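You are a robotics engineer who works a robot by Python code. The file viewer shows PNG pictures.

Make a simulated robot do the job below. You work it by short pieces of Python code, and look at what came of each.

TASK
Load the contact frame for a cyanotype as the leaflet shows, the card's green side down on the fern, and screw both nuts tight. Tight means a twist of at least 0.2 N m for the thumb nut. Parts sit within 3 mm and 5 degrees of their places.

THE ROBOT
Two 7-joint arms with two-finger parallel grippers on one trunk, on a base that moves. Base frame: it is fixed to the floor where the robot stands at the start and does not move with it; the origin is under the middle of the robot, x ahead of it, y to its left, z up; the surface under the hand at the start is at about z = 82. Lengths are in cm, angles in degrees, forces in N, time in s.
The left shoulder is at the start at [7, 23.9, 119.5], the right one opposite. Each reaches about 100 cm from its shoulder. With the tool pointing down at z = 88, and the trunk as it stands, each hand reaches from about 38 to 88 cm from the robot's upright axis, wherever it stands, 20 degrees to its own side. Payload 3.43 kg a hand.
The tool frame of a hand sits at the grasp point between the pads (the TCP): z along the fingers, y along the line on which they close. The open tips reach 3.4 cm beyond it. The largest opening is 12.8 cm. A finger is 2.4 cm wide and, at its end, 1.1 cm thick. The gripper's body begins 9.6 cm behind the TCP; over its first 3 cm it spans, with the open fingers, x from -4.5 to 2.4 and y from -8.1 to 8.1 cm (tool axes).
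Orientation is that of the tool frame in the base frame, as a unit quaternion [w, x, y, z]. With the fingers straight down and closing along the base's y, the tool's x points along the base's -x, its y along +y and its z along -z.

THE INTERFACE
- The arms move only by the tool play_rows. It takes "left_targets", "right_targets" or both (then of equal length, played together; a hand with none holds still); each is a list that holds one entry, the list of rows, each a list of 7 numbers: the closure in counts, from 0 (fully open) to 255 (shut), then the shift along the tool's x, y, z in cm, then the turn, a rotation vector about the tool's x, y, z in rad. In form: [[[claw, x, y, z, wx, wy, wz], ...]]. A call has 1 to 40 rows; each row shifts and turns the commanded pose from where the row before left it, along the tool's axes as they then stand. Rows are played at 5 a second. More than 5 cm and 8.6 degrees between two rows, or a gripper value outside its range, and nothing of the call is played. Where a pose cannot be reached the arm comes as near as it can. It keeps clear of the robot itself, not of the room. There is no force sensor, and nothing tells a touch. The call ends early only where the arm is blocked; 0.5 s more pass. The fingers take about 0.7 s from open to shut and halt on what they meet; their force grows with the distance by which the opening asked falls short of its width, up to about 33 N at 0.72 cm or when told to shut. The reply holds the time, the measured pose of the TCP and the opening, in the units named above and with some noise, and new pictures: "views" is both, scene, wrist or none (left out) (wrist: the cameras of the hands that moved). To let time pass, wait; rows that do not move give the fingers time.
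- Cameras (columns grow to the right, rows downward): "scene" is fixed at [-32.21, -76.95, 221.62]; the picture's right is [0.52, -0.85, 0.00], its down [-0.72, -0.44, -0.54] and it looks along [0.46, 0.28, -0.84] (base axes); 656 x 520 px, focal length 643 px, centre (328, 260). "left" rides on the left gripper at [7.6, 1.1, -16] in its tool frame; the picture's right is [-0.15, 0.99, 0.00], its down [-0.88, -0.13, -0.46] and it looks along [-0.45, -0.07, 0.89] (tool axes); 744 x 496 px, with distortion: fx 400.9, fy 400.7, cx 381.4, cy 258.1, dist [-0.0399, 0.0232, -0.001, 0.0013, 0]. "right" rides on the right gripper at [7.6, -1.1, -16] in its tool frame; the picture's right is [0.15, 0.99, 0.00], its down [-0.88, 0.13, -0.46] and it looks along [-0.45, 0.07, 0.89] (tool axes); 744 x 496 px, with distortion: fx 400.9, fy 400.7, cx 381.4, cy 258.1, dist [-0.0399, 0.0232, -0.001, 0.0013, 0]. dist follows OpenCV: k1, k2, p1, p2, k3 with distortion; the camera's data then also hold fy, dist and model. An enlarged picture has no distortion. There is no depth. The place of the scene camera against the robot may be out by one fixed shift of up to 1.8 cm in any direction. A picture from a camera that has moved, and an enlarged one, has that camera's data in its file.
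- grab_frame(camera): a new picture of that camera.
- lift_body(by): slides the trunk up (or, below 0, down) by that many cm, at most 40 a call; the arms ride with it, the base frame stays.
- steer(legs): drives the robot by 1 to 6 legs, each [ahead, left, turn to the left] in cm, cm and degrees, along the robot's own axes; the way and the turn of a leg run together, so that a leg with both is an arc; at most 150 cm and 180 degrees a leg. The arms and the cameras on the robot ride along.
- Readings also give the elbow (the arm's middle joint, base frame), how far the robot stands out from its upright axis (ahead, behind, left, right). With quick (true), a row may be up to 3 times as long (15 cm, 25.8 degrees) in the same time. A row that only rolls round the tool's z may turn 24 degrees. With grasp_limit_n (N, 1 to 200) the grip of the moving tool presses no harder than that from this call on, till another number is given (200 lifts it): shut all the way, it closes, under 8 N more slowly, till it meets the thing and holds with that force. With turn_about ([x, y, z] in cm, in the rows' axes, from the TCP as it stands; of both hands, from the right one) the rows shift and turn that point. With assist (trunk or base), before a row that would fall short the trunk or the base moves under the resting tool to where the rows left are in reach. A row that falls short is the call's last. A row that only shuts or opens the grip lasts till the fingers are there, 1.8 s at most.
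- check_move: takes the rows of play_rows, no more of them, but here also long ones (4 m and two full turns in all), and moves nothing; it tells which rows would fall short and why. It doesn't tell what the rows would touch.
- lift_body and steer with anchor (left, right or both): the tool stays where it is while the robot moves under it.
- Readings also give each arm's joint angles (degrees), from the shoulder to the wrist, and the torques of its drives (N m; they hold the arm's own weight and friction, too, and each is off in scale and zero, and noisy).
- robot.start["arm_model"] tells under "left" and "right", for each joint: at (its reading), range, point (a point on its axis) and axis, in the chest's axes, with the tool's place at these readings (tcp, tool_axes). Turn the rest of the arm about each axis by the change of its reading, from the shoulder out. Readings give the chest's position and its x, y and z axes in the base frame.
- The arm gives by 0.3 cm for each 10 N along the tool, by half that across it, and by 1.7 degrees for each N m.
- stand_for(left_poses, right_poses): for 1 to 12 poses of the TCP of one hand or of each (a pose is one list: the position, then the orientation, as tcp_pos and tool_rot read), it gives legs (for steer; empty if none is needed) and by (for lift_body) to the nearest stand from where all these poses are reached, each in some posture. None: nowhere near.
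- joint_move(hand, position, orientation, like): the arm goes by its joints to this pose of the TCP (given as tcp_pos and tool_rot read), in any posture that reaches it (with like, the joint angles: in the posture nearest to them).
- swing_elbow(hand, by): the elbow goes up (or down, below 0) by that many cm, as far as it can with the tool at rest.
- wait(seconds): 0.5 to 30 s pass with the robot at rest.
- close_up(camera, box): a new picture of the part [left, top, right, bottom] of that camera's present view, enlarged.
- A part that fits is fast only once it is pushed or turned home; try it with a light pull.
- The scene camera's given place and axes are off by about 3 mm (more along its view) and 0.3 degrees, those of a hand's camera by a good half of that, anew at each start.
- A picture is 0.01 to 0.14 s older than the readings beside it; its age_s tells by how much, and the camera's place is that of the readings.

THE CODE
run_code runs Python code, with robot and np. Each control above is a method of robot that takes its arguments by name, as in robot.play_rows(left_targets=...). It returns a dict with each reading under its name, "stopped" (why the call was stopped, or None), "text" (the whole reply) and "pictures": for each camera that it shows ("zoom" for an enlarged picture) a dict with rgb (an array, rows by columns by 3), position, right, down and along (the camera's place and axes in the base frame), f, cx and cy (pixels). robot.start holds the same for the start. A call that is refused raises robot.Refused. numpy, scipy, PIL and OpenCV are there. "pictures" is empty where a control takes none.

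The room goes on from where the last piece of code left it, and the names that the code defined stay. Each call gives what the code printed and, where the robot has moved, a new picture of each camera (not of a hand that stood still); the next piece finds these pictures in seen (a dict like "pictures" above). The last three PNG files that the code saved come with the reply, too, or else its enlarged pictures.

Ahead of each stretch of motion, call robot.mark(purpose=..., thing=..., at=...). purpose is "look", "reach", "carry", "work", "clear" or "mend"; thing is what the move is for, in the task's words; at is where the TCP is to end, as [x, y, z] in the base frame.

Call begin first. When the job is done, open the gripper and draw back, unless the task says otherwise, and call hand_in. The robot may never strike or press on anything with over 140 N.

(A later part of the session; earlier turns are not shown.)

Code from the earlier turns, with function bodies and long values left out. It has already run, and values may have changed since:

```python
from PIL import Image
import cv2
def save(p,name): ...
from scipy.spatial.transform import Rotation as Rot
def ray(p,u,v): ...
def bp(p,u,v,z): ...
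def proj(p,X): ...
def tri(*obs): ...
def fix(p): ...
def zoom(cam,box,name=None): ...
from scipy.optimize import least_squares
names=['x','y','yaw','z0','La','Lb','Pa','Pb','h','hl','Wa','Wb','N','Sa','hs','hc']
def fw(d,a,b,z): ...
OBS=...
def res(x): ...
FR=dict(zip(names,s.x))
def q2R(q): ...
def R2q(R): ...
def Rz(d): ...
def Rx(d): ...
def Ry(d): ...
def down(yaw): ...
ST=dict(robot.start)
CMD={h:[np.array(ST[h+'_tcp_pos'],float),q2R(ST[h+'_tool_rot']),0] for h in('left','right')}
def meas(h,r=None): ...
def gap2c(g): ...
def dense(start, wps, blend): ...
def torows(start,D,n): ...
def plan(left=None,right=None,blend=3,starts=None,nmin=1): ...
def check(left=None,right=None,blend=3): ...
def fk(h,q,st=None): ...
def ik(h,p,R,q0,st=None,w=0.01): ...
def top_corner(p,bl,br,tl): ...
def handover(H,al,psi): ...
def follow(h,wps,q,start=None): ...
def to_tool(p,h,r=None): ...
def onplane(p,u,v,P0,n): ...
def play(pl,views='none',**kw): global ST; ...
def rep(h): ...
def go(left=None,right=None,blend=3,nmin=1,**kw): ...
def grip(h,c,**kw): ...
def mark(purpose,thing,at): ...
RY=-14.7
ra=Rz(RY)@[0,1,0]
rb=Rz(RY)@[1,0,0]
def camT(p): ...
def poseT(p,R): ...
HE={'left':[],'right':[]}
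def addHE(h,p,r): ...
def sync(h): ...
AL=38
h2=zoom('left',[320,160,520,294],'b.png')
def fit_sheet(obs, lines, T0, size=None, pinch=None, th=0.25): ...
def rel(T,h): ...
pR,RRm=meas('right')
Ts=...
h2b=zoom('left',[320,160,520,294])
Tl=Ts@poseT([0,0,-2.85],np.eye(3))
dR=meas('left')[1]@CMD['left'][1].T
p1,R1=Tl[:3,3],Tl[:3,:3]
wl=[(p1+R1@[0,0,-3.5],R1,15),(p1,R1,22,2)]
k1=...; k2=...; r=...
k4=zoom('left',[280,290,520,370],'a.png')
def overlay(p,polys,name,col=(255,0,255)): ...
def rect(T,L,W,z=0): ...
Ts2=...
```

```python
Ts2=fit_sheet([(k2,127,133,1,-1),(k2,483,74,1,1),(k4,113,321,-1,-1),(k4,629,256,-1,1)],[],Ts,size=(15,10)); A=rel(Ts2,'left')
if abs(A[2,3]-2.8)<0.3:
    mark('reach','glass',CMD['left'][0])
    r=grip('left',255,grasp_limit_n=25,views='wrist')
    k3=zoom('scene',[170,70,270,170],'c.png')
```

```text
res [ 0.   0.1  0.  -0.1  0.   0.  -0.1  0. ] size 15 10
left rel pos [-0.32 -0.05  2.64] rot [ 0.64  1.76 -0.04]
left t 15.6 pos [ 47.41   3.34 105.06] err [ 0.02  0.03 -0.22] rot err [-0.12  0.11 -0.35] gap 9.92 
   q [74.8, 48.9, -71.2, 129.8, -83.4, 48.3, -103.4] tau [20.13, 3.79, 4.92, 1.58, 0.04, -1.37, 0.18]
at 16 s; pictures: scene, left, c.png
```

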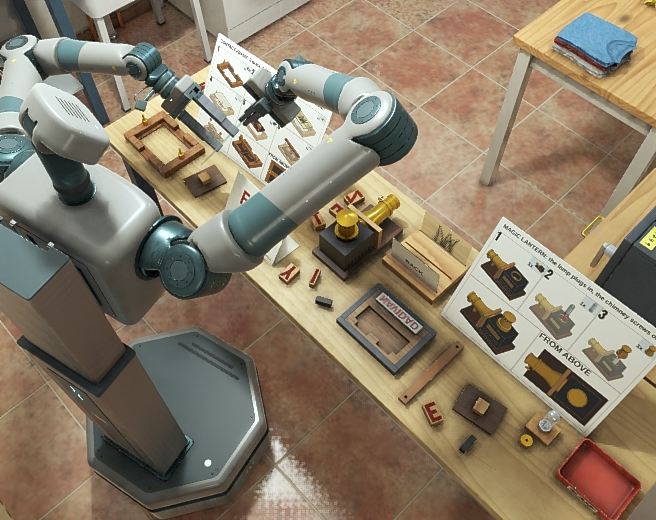

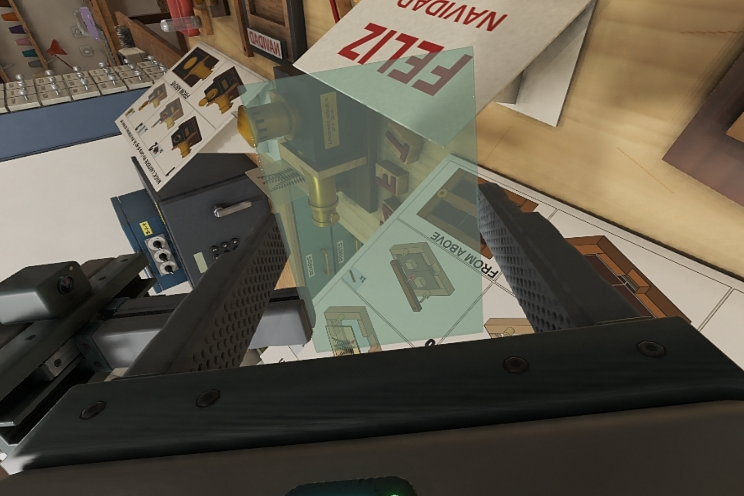

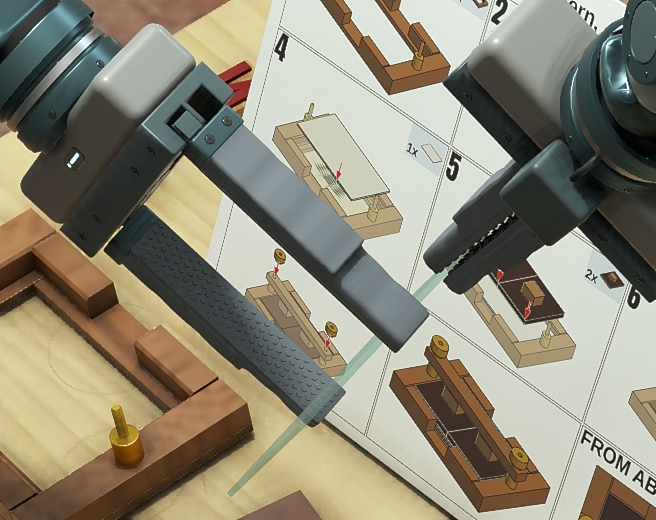

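```python
sync('right')
p0,R0=CMD['right'][:2]
mark('clear','glass',p0+R0@[0,0,-2])
r=play({'right':([[215,0,0,0,0,0,0],[205,0,0,0,0,0,0]],[[p0,R0,215],[p0,R0,205]])})
k5=zoom('left',[200,0,600,370],'a.png'); k3=zoom('scene',[170,70,270,170],'c.png')
```

```text
right t 16.5 pos [ 52.15  -3.55 110.1 ] err [-0.05  0.01 -0.05] rot err [-0.08  0.11  0.04] gap 2.55 
   q [-49.5, 146.5, 51.3, 117.4, -37.6, 32.3, 47.9] tau [21.96, 3.62, 5.84, -3.02, 0.32, -0.61, -0.13]
at 16 s; pictures: scene, right, a.png, c.png
```

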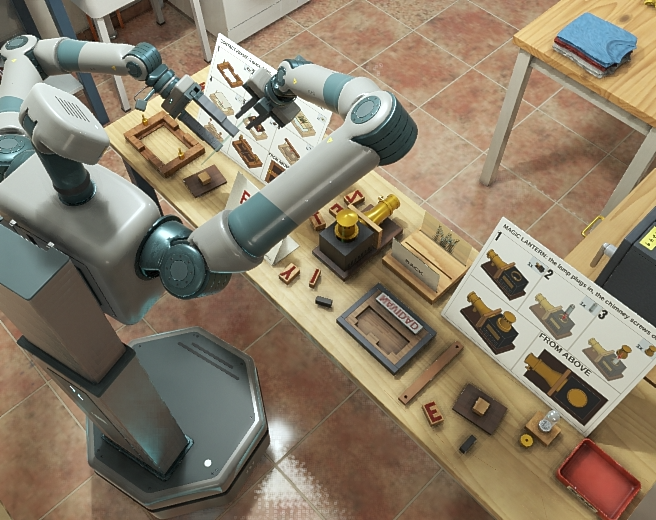

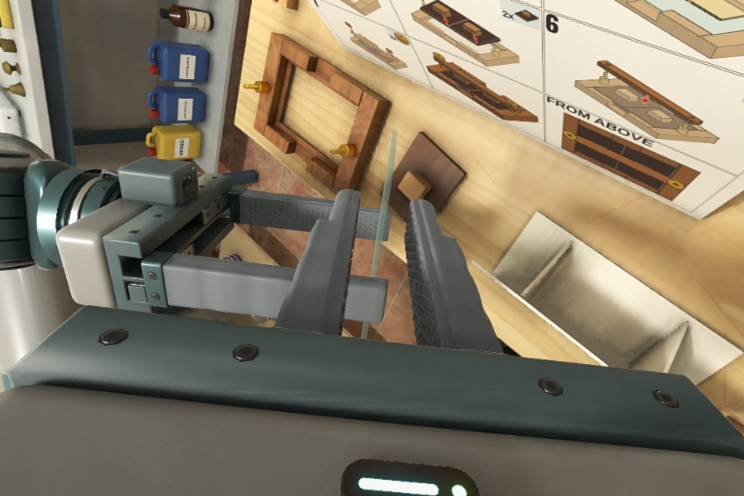

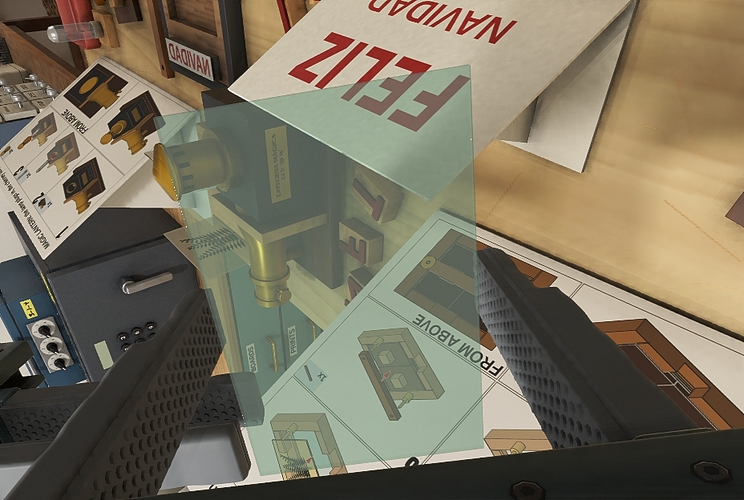

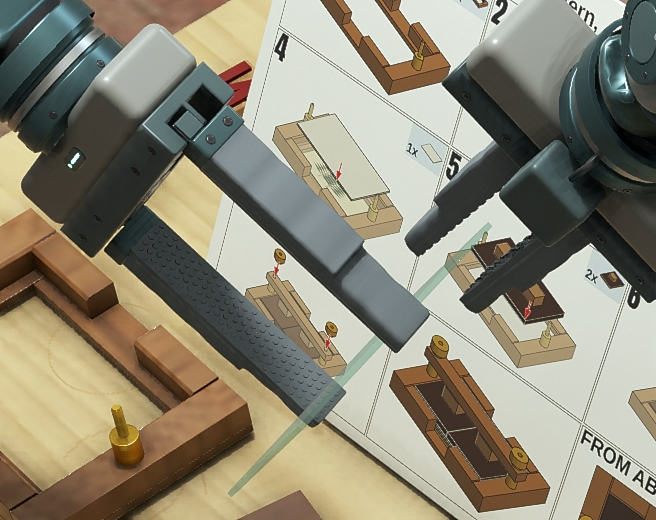

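```python
k6=zoom('right',[330,170,430,340],'a.png')
Ts3=fit_sheet([(k5,154,118,1,-1),(k5,470,65,1,1),(k5,261,476,-1,-1),(k5,483,449,-1,1)],[],Ts,size=(15,10)); A=rel(Ts3,'left')
SC=np.linalg.inv(camT(k5))@Ts3   # sheet in camera
sync('left')
FC=np.array([FR['x'],FR['y'],0.])
def frameT(z,FRd=None):
    d=FRd or FR; return poseT([d['x'],d['y'],z],down(d['yaw']+90))
Th=frameT(90.0)@np.linalg.inv(A); ph,Rh=Th[:3,3],Th[:3,:3]
p0,R0=CMD['right'][:2]; pl0,Rl0=CMD['left'][:2]
FERN=np.array([61.7,-48.25,92.3])-3.0*ra
wr=[(p0+R0@[0,0,-5],R0,200),(np.array([53,-27,113.]),Rx(15)@down(-150),195),(FERN+[-1,3,16],down(-112),195),(FERN+[0,0,7],down(RY-90),195)]
wl=[(pl0+[0,3,0],Rl0,255,2),(np.array([49.5,22,102.]),Rx(-12)@down(50),255,3.5),(ph+[0,0,3],Rh,255,3),(ph,Rh,255,2)]
r=check(left=wl,right=wr)
if 'every row' in r['text']:
    mark('carry','glass',ph)
    r=go(left=wl,right=wr,views='wrist')
```

```text
res [ 0.   0.  -0.   0.2 -0.5 -0.1  0.5 -0.2] size 15 10
left rel pos [-0.14 -0.22  2.71] rot [ 0.09  1.36 -0.21]
19 rows: every row is in reach
left t 21.4 pos [50.39 28.59 92.64] err [-0.24 -0.16 -0.06] rot err [-0.14  0.03  0.18] gap 9.92 
   q [87.4, 56.1, -91.6, 122.6, -94.2, 88.5, -38.8] tau [19.74, 2.56, 5.25, 2.05, -0.23, -0.23, 0.12]
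right t 21.4 pos [ 61.17 -50.96  99.23] err [ 0.23  0.19 -0.07] rot err [-0.05  0.25 -0.25] gap 2.93 
   q [-53.2, 124.3, 37.0, 87.2, -68.1, 71.2, -56.7] tau [22.56, 14.65, 6.33, -2.76, 0.19, 0.0, -0.05]
at 21 s; pictures: scene, right, left, a.png
```

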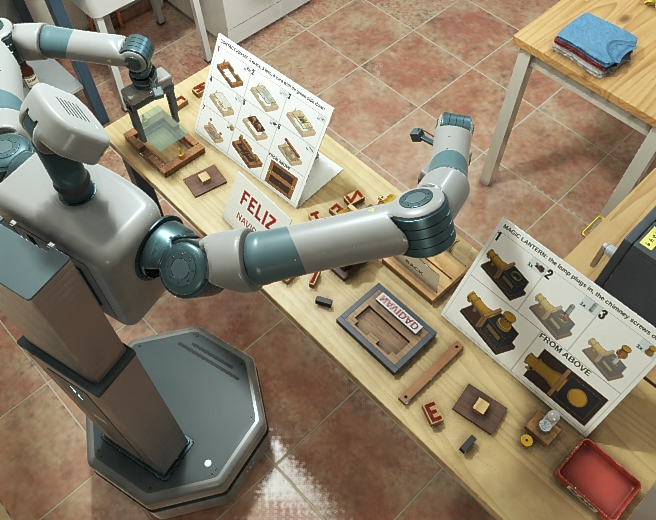

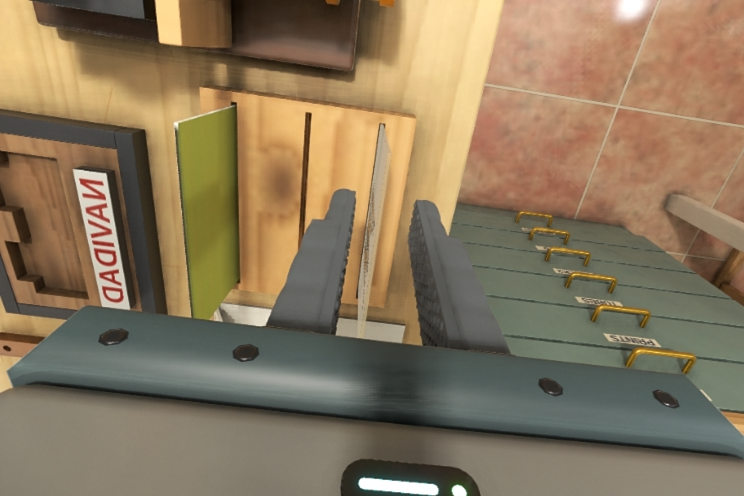

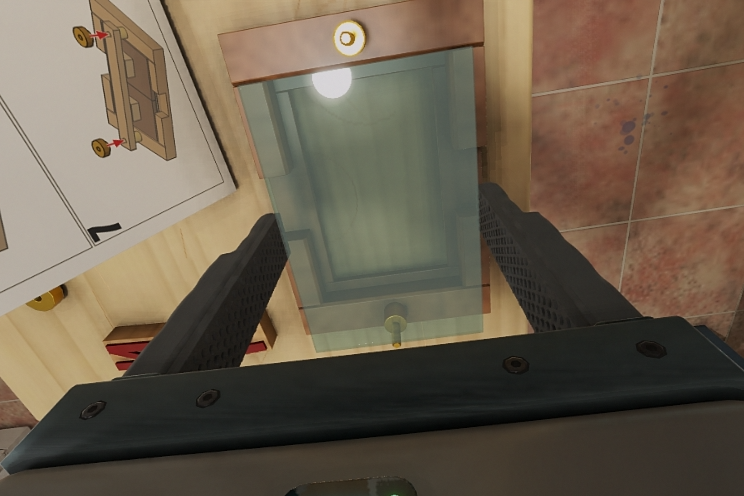

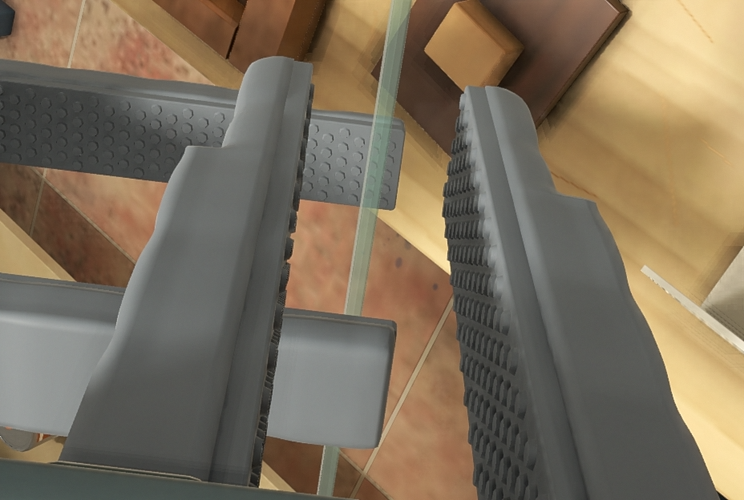

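```python
m1=zoom('left',[200,0,510,190],'a.png'); m2=zoom('left',[250,170,520,360],'b.png'); m3=zoom('left',[0,170,280,400],'c.png'); stM=ST
addHE('left',m1,ST); addHE('right',seen['right'],ST)
n1=zoom('right',[280,100,510,254]); n2=zoom('right',[280,195,510,349])
print('nut',bp(seen['left'],43,298,83.3))
```

```text
nut [78.01 26.51 83.3 ]
at 21 s; pictures: a.png, b.png, c.png
```

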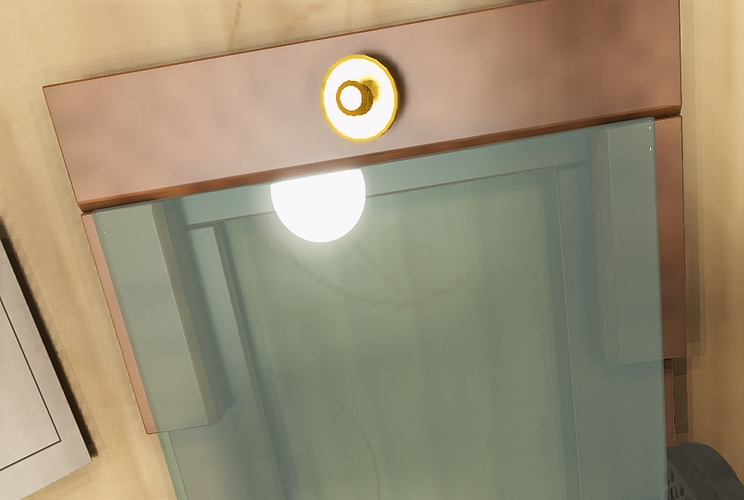

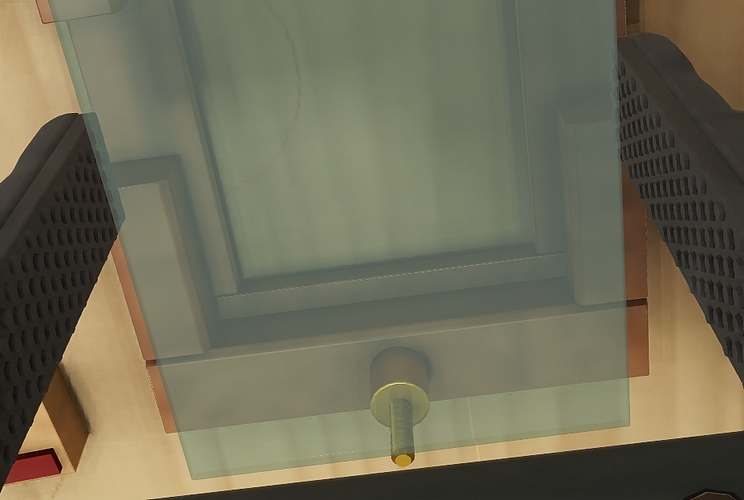

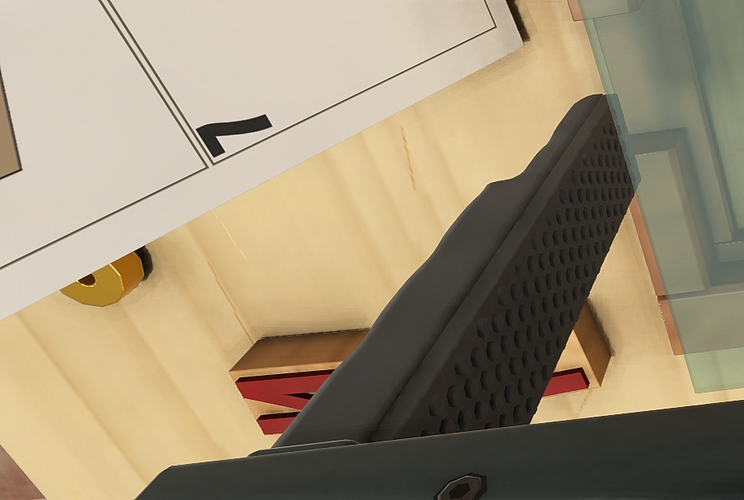

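```python
OBS2=[(m1,43,86,'-La,Lb,h'),(m1,81,214,'-Pa,Lb,h'),(m1,681,115,'-Pa,-Lb,h'),(m1,148,434,'-N,Lb,h'),(m1,686,357,'-N,-Lb,h'),(m1,351,98,'-Sa,0,hs'),(m1,359,98,'-Sa,0,hc'),
(m2,146,363,'Pa,Lb,h'),(m2,166,433,'La,Lb,h'),(m2,647,300,'Pa,-Lb,h'),(m2,649,375,'La,-Lb,h'),(m2,403,460,'Sa,0,hs'),(m2,400,405,'Sa,0,hc'),(m2,237,293,'Wa,Wb,hl'),(m2,537,254,'Wa,-Wb,hl')]
def fit_all(groups,x0):
    def f(x):
        d=dict(zip(names,x));r=[]
        for p,u,v,e in OBS+sum(groups,[]):
            X=fw(d,*eval(e,{},d)); r+=list((proj(p,X)[0]-[u,v])*np.linalg.norm(X-p['position'])/p['f']*10)
        return r
    s=least_squares(f,x0);return dict(zip(names,s.x)),s.fun
F2,rr=fit_all([OBS2],[FR[k] for k in names]);print({k:round(float(v),2) for k,v in F2.items()});print(np.round(rr,1).reshape(-1,2).T)
def fit_pose(obs,F):
    def f(x):
        d=dict(F);d.update(zip(['x','y','yaw','z0'],x));r=[]
        for p,u,v,e in obs:
            X=fw(d,*eval(e,{},d)); r+=list((proj(p,X)[0]-[u,v])*np.linalg.norm(X-p['position'])/p['f']*10)
        return r
    s=least_squares(f,[F[k] for k in['x','y','yaw','z0']]);d=dict(F);d.update(zip(['x','y','yaw','z0'],s.x));print('pose',s.x,'res mm',np.round(s.fun,1));return d
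FL=fit_pose(OBS2,F2)
Tg=fit_sheet([(m1,93,213,1,-1),(m1,654,117,1,1),(m2,191,478,-1,-1),(m2,630,426,-1,1)],[],camT(m1)@SC,size=(15,10))
print((np.linalg.inv(camT(m1))@Tg)[:3,3],SC[:3,3])
D=np.linalg.inv(frameT(0,FL))@Tg; print('glass in frame',D[:3,3],np.degrees(Rot.from_matrix(D[:3,:3]).as_rotvec())); A=rel(Tg,'left')
```

```text
{'x': 50.99, 'y': 29.07, 'yaw': -15.33, 'z0': 82.11, 'La': 10.19, 'Lb': 6.97, 'Pa': 7.6, 'Pb': 5.14, 'h': 2.13, 'hl': 0.39, 'Wa': 6.79, 'Wb': 4.33, 'N': 2.16, 'Sa': 8.92, 'hs': 5.91, 'hc': 3.77}
[[ 1.6  0.7  1.3  0.9 -0.7 -0.7 -0.7 -0.5  0.3  0.9 -1.6  3.8  0.9  0.3  0.3 -0.   0.6  0.2 -0.4 -0.5  0.1  0.7  1.8 -1.6 -1.4  0.7  0.7 -1.7  0.1 -1.1  0.6
  -1.  -0.9  0.5  1.1  1.   0.3  1.   0.4  0.7  0.7  0.6  1.1  0.3  0.2  0.6  0.6  1.1  0.6]
 [ 1.7 -0.2  0.5  0.7 -0.5  0.1  1.4 -0.2  0.8  0.2  0.7  0.5  1.9  0.8  1.4  1.2  1.   0.8 -0.   0.9  0.5  0.8  0.8 -0.3 -0.7 -0.6 -0.9  1.   1.9 -0.9 -0.5
  -0.4 -0.8  0.2 -0.7 -1.4 -1.3 -0.5 -1.3 -1.1 -0.8 -2.  -1.5 -2.  -1.5 -2.  -1.5 -1.7 -1.6]]
pose [ 51.07  29.12 -15.4   82.28] res mm [-0.   0.2 -0.1 -0.3  0.  -0.2 -0.   0.7  0.1  0.1  0.1 -0.1  0.   0.1 -0.4 -0.4  0.1  0.2 -0.1 -0.3 -0.2  0.3 -0.  -0.2 -0.   0.2  0.3 -0.2  0.1 -0. ]
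res [-0.2 -0.4 -0.1  0.3  0.4  0.  -0.   0. ] size 15 10
[-0.1  -1.5  20.18] [-0.09 -1.49 20.18]
glass in frame [  0.31   0.24 -90.03] [-0.05  0.19 -0.19]
left rel pos [-0.32 -0.28  2.62] rot [ 0.03  1.4  -0.15]
at 21 s; pictures: none, as the robot has not moved
```

```python
def shift_to(h,Tnow,Twant):
    # world correction that takes the held thing from Tnow to Twant, applied to the commanded pose
    C=Twant@np.linalg.inv(Tnow); T=C@poseT(*CMD[h][:2]); return T[:3,3],T[:3,:3]
sync('left')
p1,R1=shift_to('left',Tg,frameT(85.05,FL))
mark('carry','glass',p1-[0,0,1.6])
r=go(left=[(p1+[0,0,2.5],R1,255,2),(p1,R1,255,1.5)],blend=1,views='wrist')
m1=zoom('left',[200,0,520,200],'a.png'); m2=zoom('left',[250,190,530,378],'b.png')
```

```text
left t 22.6 pos [50.71 29.04 87.95] err [0.01 0.22 0.29] rot err [-0.31  0.13  0.37] gap 9.92 
   q [82.4, 55.9, -93.4, 120.8, -99.5, 84.9, -39.9] tau [20.17, 2.4, 4.9, 2.38, -0.25, -0.22, 0.17]
at 23 s; pictures: scene, left, a.png, b.png
```

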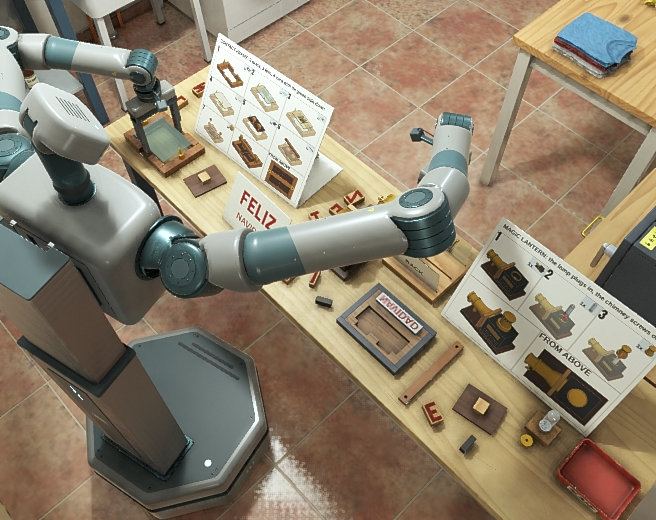

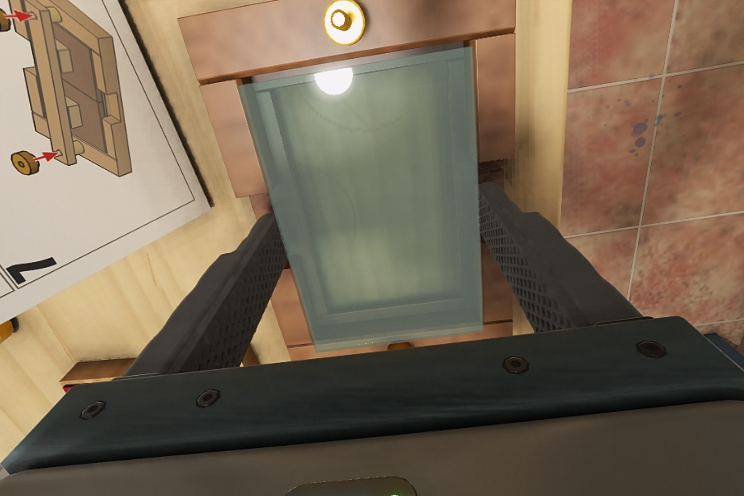

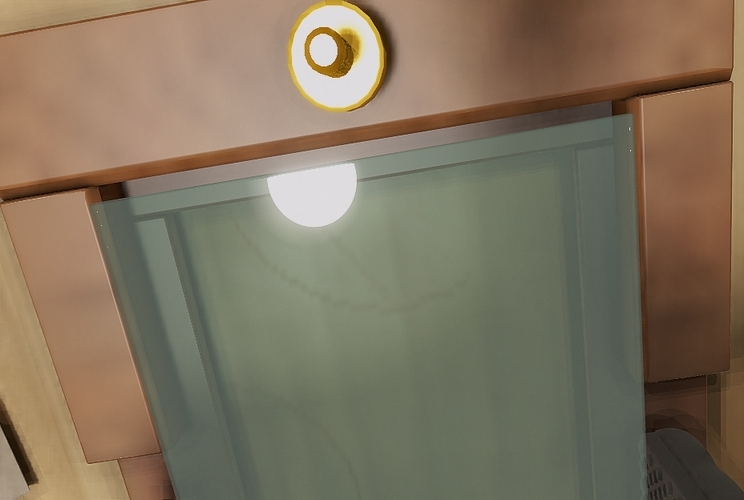

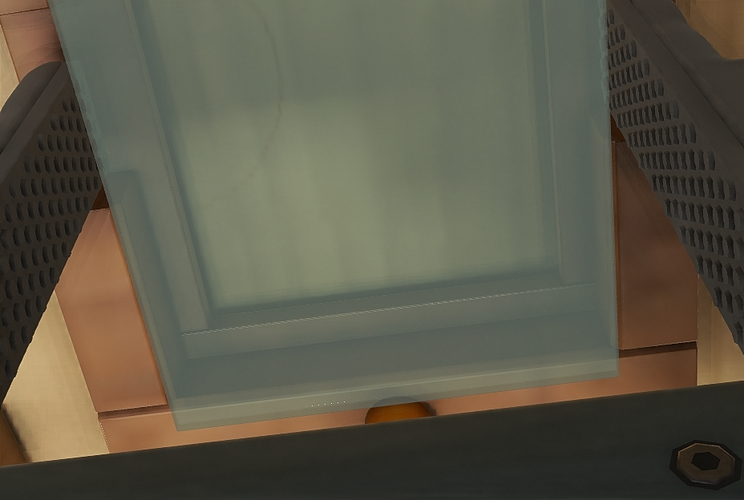

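```python
OBS3=[(m1,1,202,'-Pa,Lb,h'),(m1,733,81,'-Pa,-Lb,h'),(m1,86,463,'-N,Lb,h'),(m1,729,371,'-N,-Lb,h'),(m1,322,49,'-Sa,0,hs'),(m1,336,56,'-Sa,0,hc'),(m1,611,101,'-Pa,-Pb,hl'),(m1,122,183,'-Pa,Pb,hl'),
(m2,97,413,'Pa,Lb,h'),(m2,697,341,'Pa,-Lb,h'),(m2,208,329,'Wa,Wb,hl'),(m2,563,286,'Wa,-Wb,hl')]
FL2=fit_pose(OBS3,F2)
Tg=fit_sheet([(m1,90,206,1,-1),(m1,632,113,1,1),(m2,177,431,-1,-1),(m2,618,376,-1,1)],[],camT(m1)@SC,size=(15,10))
for F in(FL,FL2):
    D=np.linalg.inv(frameT(0,F))@Tg; print('glass in frame',D[:3,3],np.degrees(Rot.from_matrix(D[:3,:3]).as_rotvec()))
A=rel(Tg,'left'); addHE('left',m1,ST); print([T[:3,3] for T in HE['left']])
for uv in[(611,101),(122,183)]: print(np.linalg.inv(frameT(0,FL2))@np.r_[bp(m1,*uv,FL2['z0']+0.4),1])
```

```text
pose [ 50.91  28.97 -15.62  82.18] res mm [-0.1 -0.1 -0.4 -0.1  0.8  0.8 -0.2  0.7  0.4  0.3  0.   0.3  0.6 -0.7 -0.9 -0.7  0.   0.1 -0.3  0.2  0.1 -0.3  0.  -0.5]
res [-0.1 -0.3 -0.1  0.3  0.1 -0.   0.2 -0.1] size 15 10
glass in frame [  0.02   0.14 -85.12] [ 0.35 -0.03 -0.02]
glass in frame [ -0.17   0.02 -85.12] [ 0.35 -0.04 -0.24]
left rel pos [-0.09 -0.19  2.83] rot [0.43 1.18 0.01]
[array([  7.5 ,   1.03, -15.99]), array([  7.52,   1.13, -15.9 ]), array([  7.47,   1.16, -15.97]), array([  7.48,   0.99, -16.01]), array([  7.68,   1.09, -15.84])]
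[  7.55   5.09 -82.58   1.  ]
[  7.53  -5.08 -82.58   1.  ]
at 23 s; pictures: none, as the robot has not moved
```

```python
sync('left')
Tw=frameT(FL2['z0']+1.08,FL2)
p1,R1=shift_to('left',Tg,Tw@poseT([-0.02,0,0],np.eye(3)))
print(p1-CMD['left'][0])
mark('carry','glass',p1)
r=go(left=[(p1+[0,0,1.55],R1,255,0.6),(p1,R1,255,0.5)],blend=0.2,views='wrist')
m1=zoom('left',[170,0,550,230],'a.png'); m2=zoom('scene',[115,95,215,190],'b.png')
```

```text
[-0.   -0.15 -1.87]
left t 23.9 pos [50.75 28.76 86.21] err [ 0.04 -0.13  0.13] rot err [-0.3  -0.3   0.03] gap 9.92 
   q [80.8, 55.3, -93.9, 120.1, -101.4, 83.8, -40.1] tau [16.73, 1.17, 3.44, 2.73, -0.17, -1.26, 0.2]
at 24 s; pictures: scene, left, a.png, b.png
```

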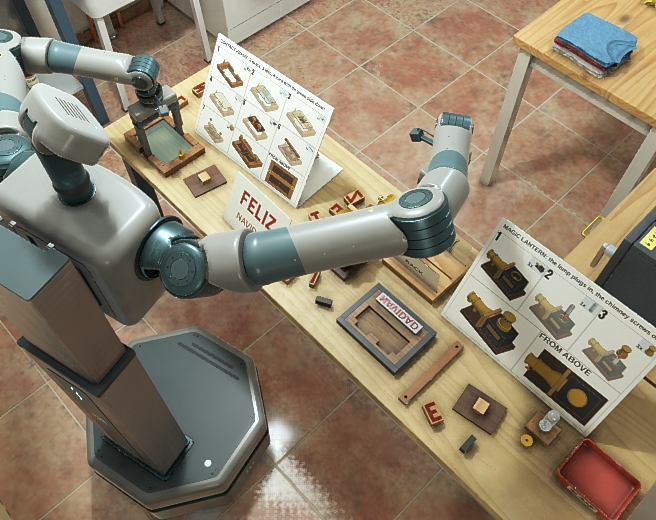

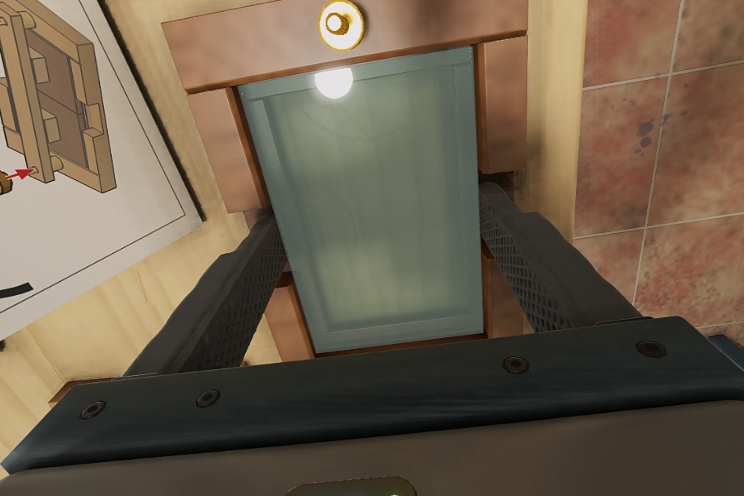

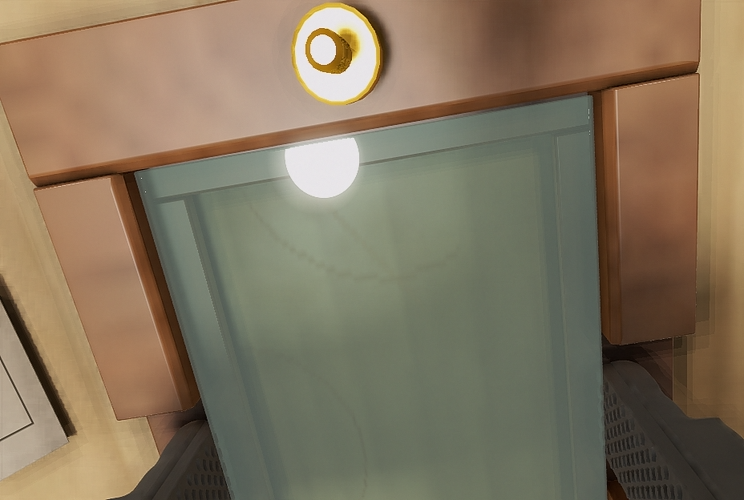

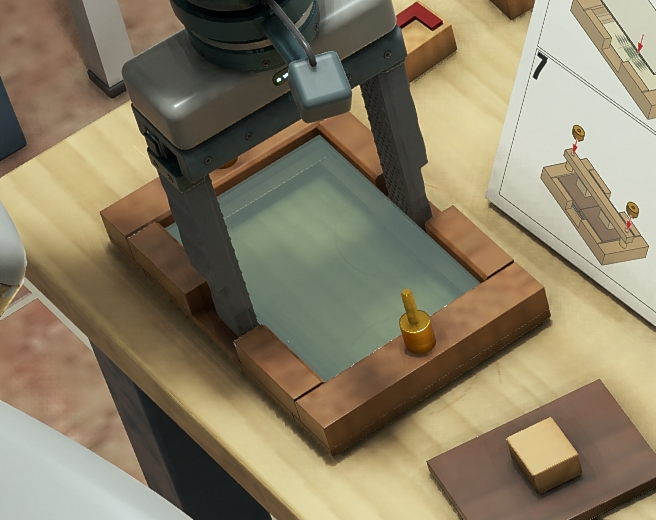

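```python
p0,R0=CMD['left'][:2]
mark('clear','glass',p0+[0,0,0.1])
c=round(gap2c(10.9))
r=play({'left':([[c,0,0,-0.12,0,0,0],[c,0,0,0,0,0,0]],[[p0+[0,0,0.12],R0,c]]*2)},views='wrist')
m1=zoom('left',[150,0,560,370],'a.png'); save(n1,'b.png'); save(n2,'c.png')
```

```text
left t 24.3 pos [50.92 28.74 86.36] err [ 0.21 -0.15  0.16] rot err [-0.37 -0.21  0.13] gap 10.9 
   q [80.8, 55.3, -93.8, 120.0, -101.2, 83.6, -40.3] tau [16.77, 4.02, 3.77, 2.27, -0.44, -0.37, 0.15]
at 24 s; pictures: scene, left, a.png, b.png, c.png
```

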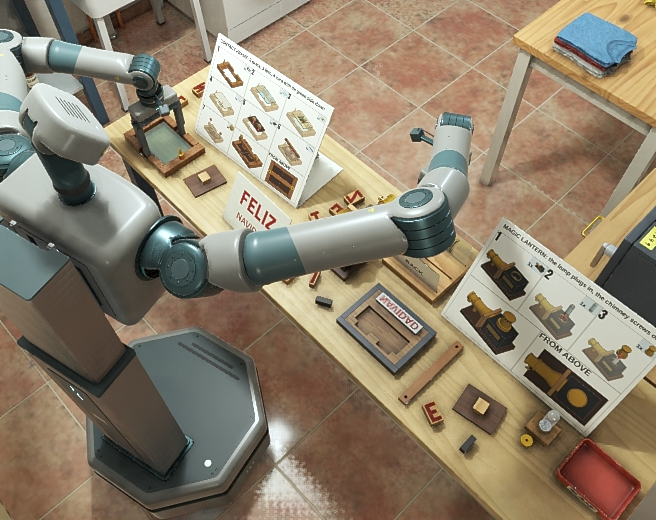

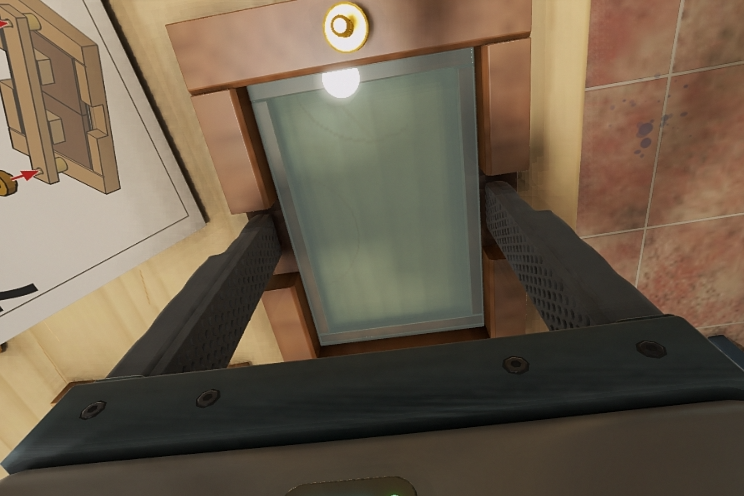

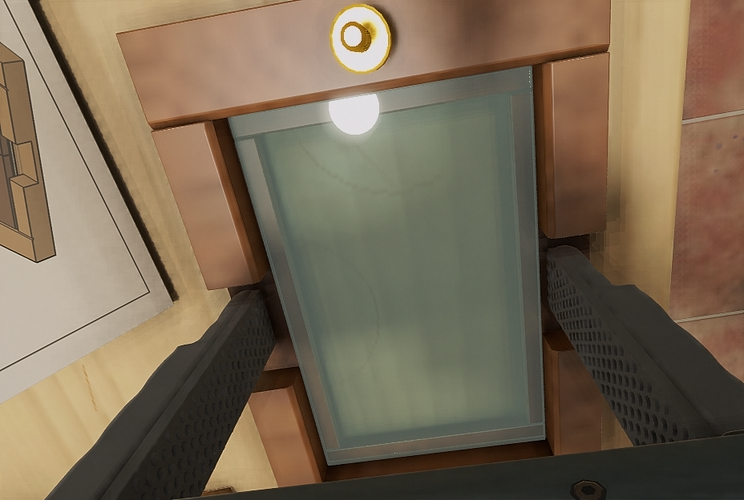

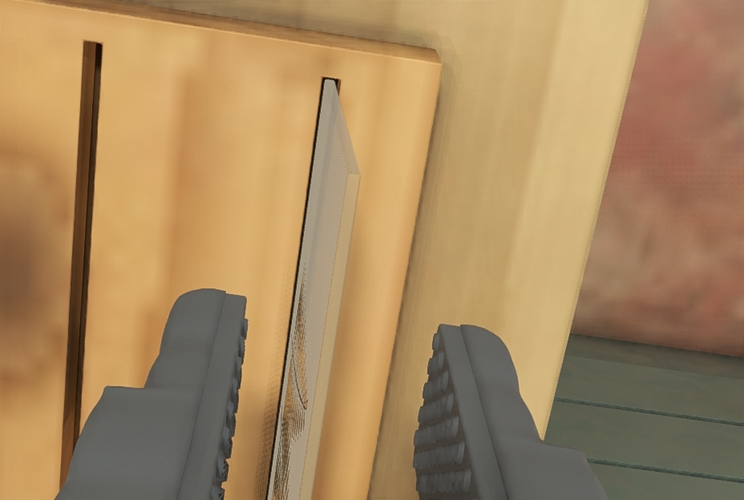

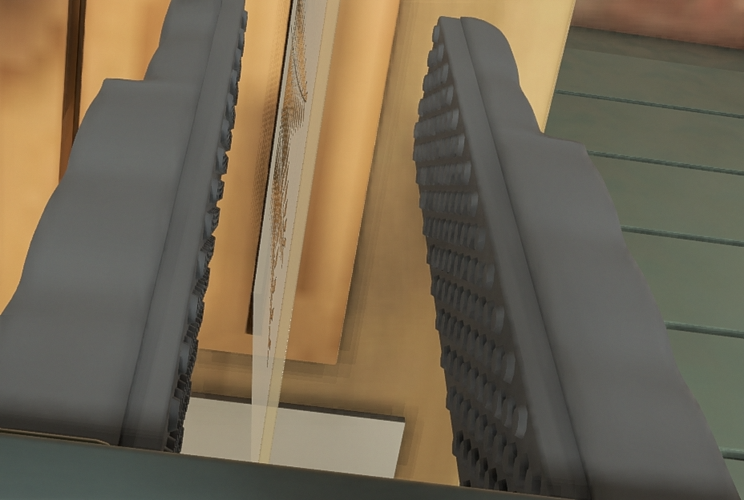

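```python
zt=n1['position'][2]-19.5
A_=bp(n1,245,296,zt);B_=bp(n1,440,324,zt);M=(A_+B_)/2;print(M,np.linalg.norm(A_-B_))
Ct=bp(n1,353,174,92.3);Ce=bp(n2,266,462,92.3);S1=bp(n1,331,78,84.6);S2=bp(n2,254,334,84.6)
print('top',(Ct-M)@rb,(Ct-M)@ra,(Ce-M)@rb,'slot',(S1-M)@rb,(S2-M)@rb,'yaw',np.degrees(np.arctan2(-(Ct-Ce)[0],(Ct-Ce)[1])),np.degrees(np.arctan2(-(S1-S2)[0],(S1-S2)[1])),'hand',np.degrees(np.arctan2((B_-A_)[1],(B_-A_)[0])))
sync('left');sync('right')
off=((Ct-M)@rb+(S1-M)@rb)/2
Gf=CMD['right'][0]+off*rb+((Ct-M)@ra-1.6)*ra; Gf[2]=91.4
print(Gf,Gf-CMD['right'][0])
H=np.array([48,0,106.]); pr,Rr,pl,Rl=handover(H,AL,0); PRE=pl+Rl@[0,0,-7]
p0,R0=CMD['left'][:2]
wl=[(p0+[0,0,3],R0,None,2),(p0+[0,0,10],R0,None),(np.array([49,20,106.]),Rx(-20)@down(40),20),(PRE,Rl,15)]
wr=[(Gf+[0,0,5.2],None,195,2),(Gf,None,205,2)]
r=check(left=wl,right=wr,blend=2)
```

```text
[ 61.38 -49.75  95.47] 3.107334590131118
top -0.016408145331713617 1.43630348711232 0.05607072091292239 slot -0.4732791764818102 -0.43060566930425326 yaw -14.383572206349704 -14.539582309097739 hand -14.932401589441175
[ 60.84 -51.18  91.4 ] [-0.28 -0.1  -7.77]
17 rows: every row is in reach
at 24 s; pictures: scene
```

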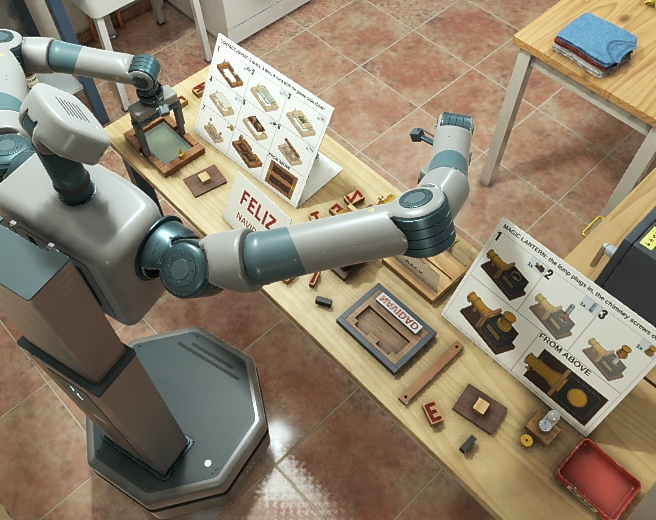

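```python
Gf=Gf-0.2*rb; Rf=Rz(0.3)@CMD['right'][1]
wr=[(Gf+[0,0,5.2],Rf,195,2),(Gf,Rf,205,2)]
mark('reach','fern',Gf)
r=go(left=wl,right=wr,blend=2,views='wrist')
r=grip('right',255,grasp_limit_n=200,views='wrist')
q1=zoom('right',[280,100,510,254],'a.png'); q2=zoom('scene',[115,95,215,190],'b.png')
```

```text
left t 28.3 pos [ 48.09   7.93 111.71] err [ 0.09  0.13 -0.39] rot err [ 0.05 -0.    0.26] gap 11.96 
   q [80.5, 52.8, -65.0, 126.2, -68.8, 57.6, -109.1] tau [18.97, 3.18, 4.76, 1.24, 0.12, -1.25, 0.28]
right t 28.3 pos [ 60.58 -51.05  91.6 ] err [-0.07  0.08  0.2 ] rot err [0.09 0.07 0.02] gap 2.54 
   q [-56.8, 127.2, 28.0, 88.1, -65.8, 58.3, -58.1] tau [22.01, 11.85, 5.76, -2.85, 0.02, -0.07, -0.07]
right t 28.8 pos [ 60.6  -51.    91.59] err [-0.05  0.13  0.19] rot err [-0.09 -0.07 -0.14] gap 0.16 
   q [-56.7, 127.3, 27.8, 88.4, -66.3, 58.0, -57.5] tau [22.15, 13.67, 5.96, -3.07, 0.18, -0.11, -0.14]
at 29 s; pictures: scene, right, left, a.png, b.png
```

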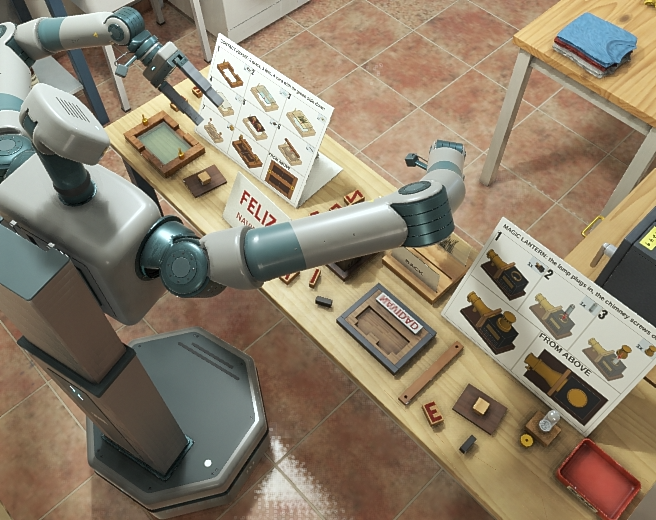

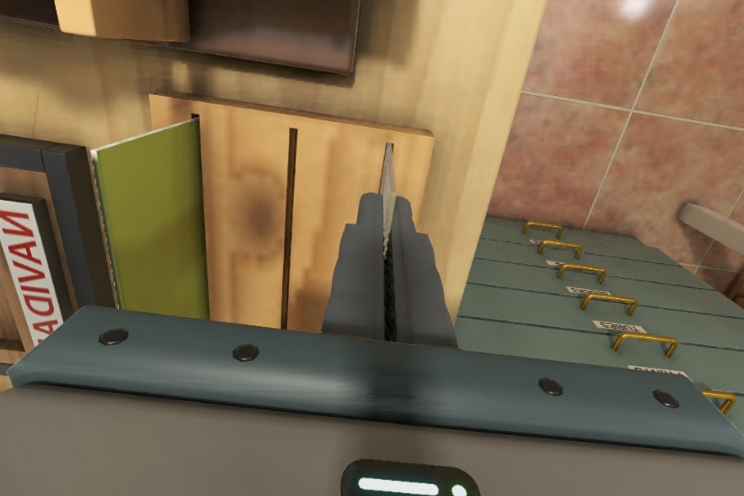

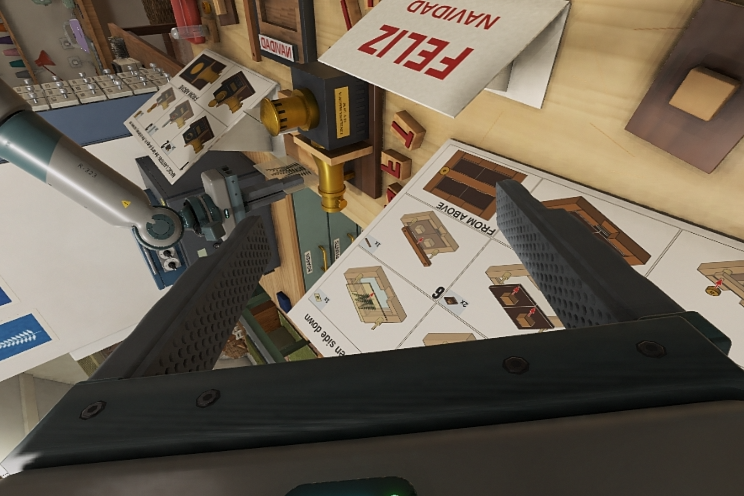

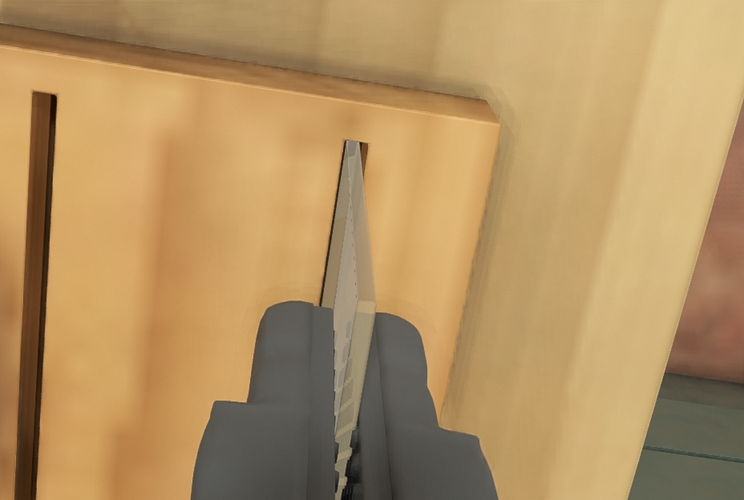

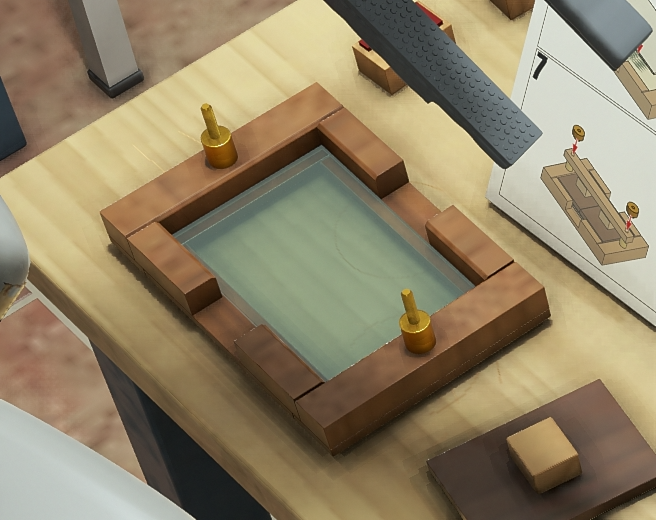

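```python
sync('right'); Gg=CMD['right'][0].copy()
pr=H+Rr@[4.5,0,-4.6]
wr=[(Gg+[0,0,3.5],None,255,1.0),(Gg+[0,0,13],None,255),(Gg+[-2,3,24],down(-115),255),(np.array([52.5,-27,116.5]),Rx(AL*0.55)@down(-160),255),(pr,Rr,255)]
r=check(right=wr)
if 'every row' in r['text']:
    mark('carry','fern',pr)
    r=go(right=wr,views='wrist')
    h1=zoom('left',[280,10,520,170],'a.png'); h2=zoom('left',[290,160,520,314],'b.png'); h3=zoom('right',[200,110,470,330],'c.png')
```

```text
23 rows: every row is in reach
right t 34.7 pos [ 52.58  -2.85 109.46] err [ 0.08 -0.02 -0.16] rot err [-0.08 -0.07 -0.15] gap 0.15 
   q [-51.3, 146.9, 52.5, 116.7, -39.7, 32.1, 49.6] tau [22.69, 3.4, 5.89, -3.09, 0.4, -0.69, -0.12]
at 35 s; pictures: scene, right, a.png, b.png, c.png
```

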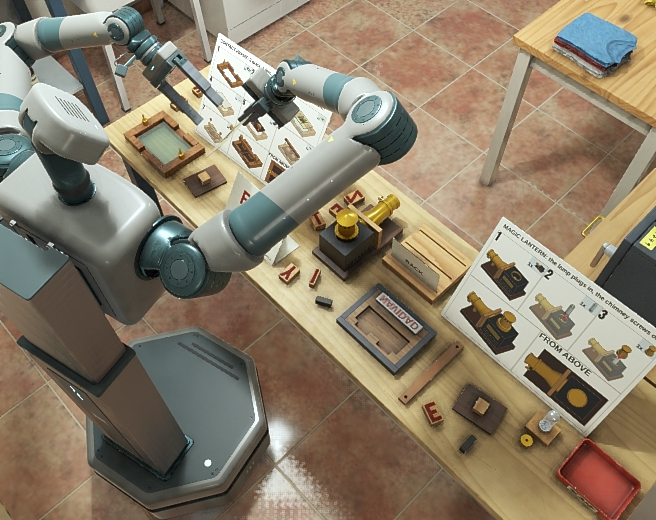

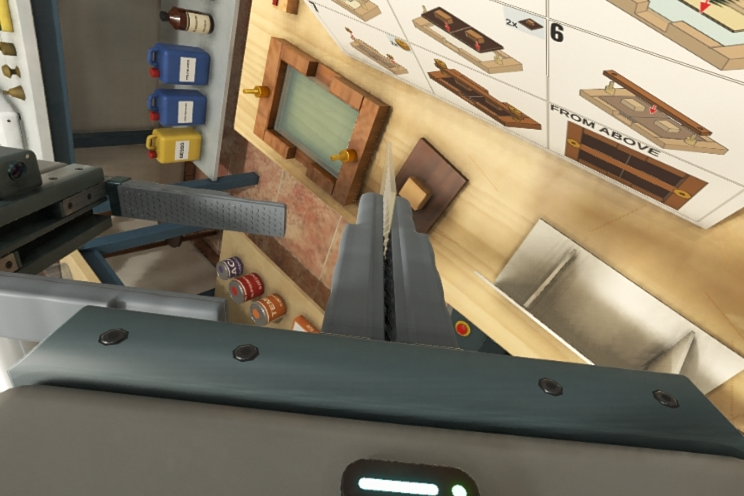

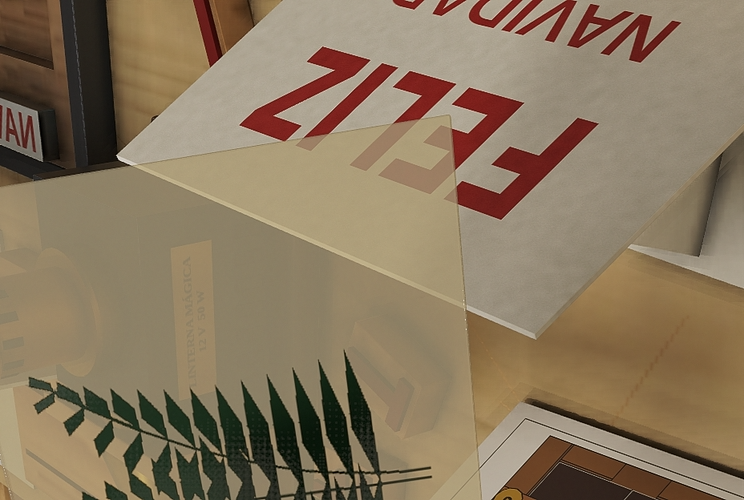

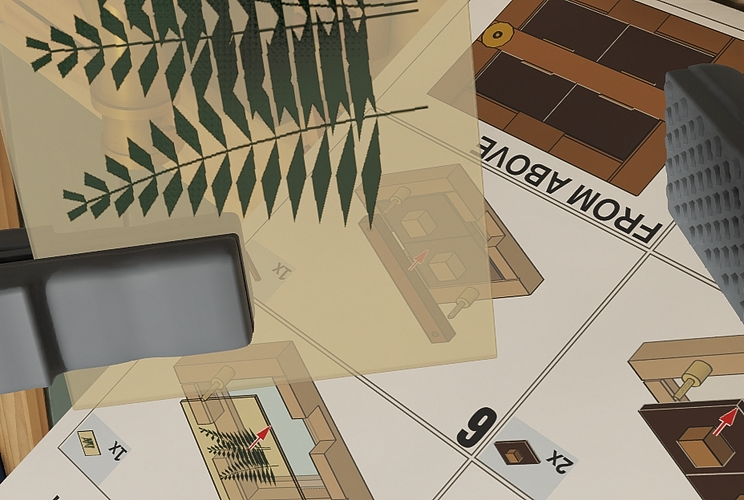

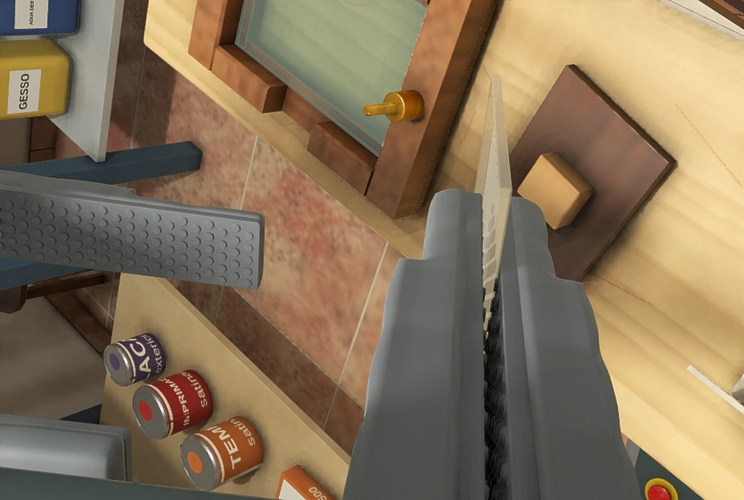

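```python
h1=zoom('left',[220,20,460,180],'a.png')
```

```text
at 35 s; pictures: a.png
```

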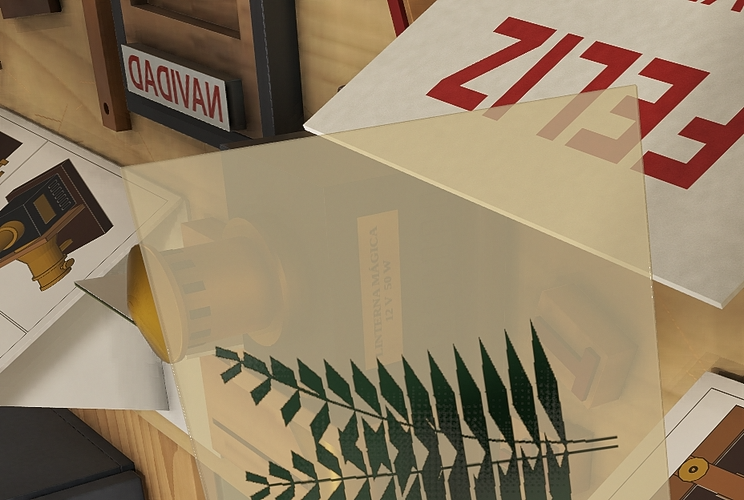

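```python
sync('left'); pR,RRm=meas('right')
Ts=fit_sheet([(h1,121,166,1,-1),(h1,636,85,1,1),(h2,73,410,-1,-1),(h2,496,357,-1,1)],[],poseT(H,Rl),size=(15,10)); rel(Ts,'left'); rel(Ts,'right')
Tsb=fit_sheet([(h1,121,166,1,-1),(h1,636,85,1,1),(h2,73,410,-1,-1),(h2,496,357,-1,1),(h3,496,75,-1,1),(h3,505,195,-1,-1)],[],poseT(H,Rl),pinch=pR+RRm@[0,0,1.5]); rel(Tsb,'left')
Tl=Ts@poseT([0,0,-3.05],np.eye(3)); p1,R1=Tl[:3,3],Tl[:3,:3]
wl=[(p1+R1@[0,0,-3.5],R1,15),(p1,R1,22,2)]
r=check(left=wl,blend=1.5)
if 'every row' in r['text'] and np.linalg.norm(Ts[:3,3]-Tsb[:3,3])<0.35:
    mark('reach','fern',p1)
    r=go(left=wl,blend=1.5,views='wrist')
    k2=zoom('left',[200,0,600,370],'b.png'); k3=zoom('scene',[170,70,270,170],'c.png')
```

```text
res [ 0.   0.1  0.  -0.1 -0.2 -0.   0.1 -0. ] size 15 10
left rel pos [ 0.31 -1.28 10.35] rot [ 0.38 -0.03  0.41]
right rel pos [-4.75  0.26  3.58] rot [  0.46 127.46 126.9 ]
res [ 0.   0.1  0.3 -0.2  0.6  1.5  0.2  1.7  0.5  1.6  0.2  0.6 -0.4] size 15.06 9.91
left rel pos [ 0.28 -1.25 10.13] rot [0.31 0.38 0.41]
5 rows: every row is in reach
left t 36.2 pos [ 47.85   1.49 108.48] err [ 0.02 -0.07  0.15] rot err [-0.03 -0.07 -0.08] gap 11.78 
   q [79.7, 44.9, -70.2, 127.5, -80.3, 52.4, -100.5] tau [20.55, 2.79, 4.95, 1.8, -0.12, -1.12, 0.26]
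at 36 s; pictures: scene, left, b.png, c.png
```

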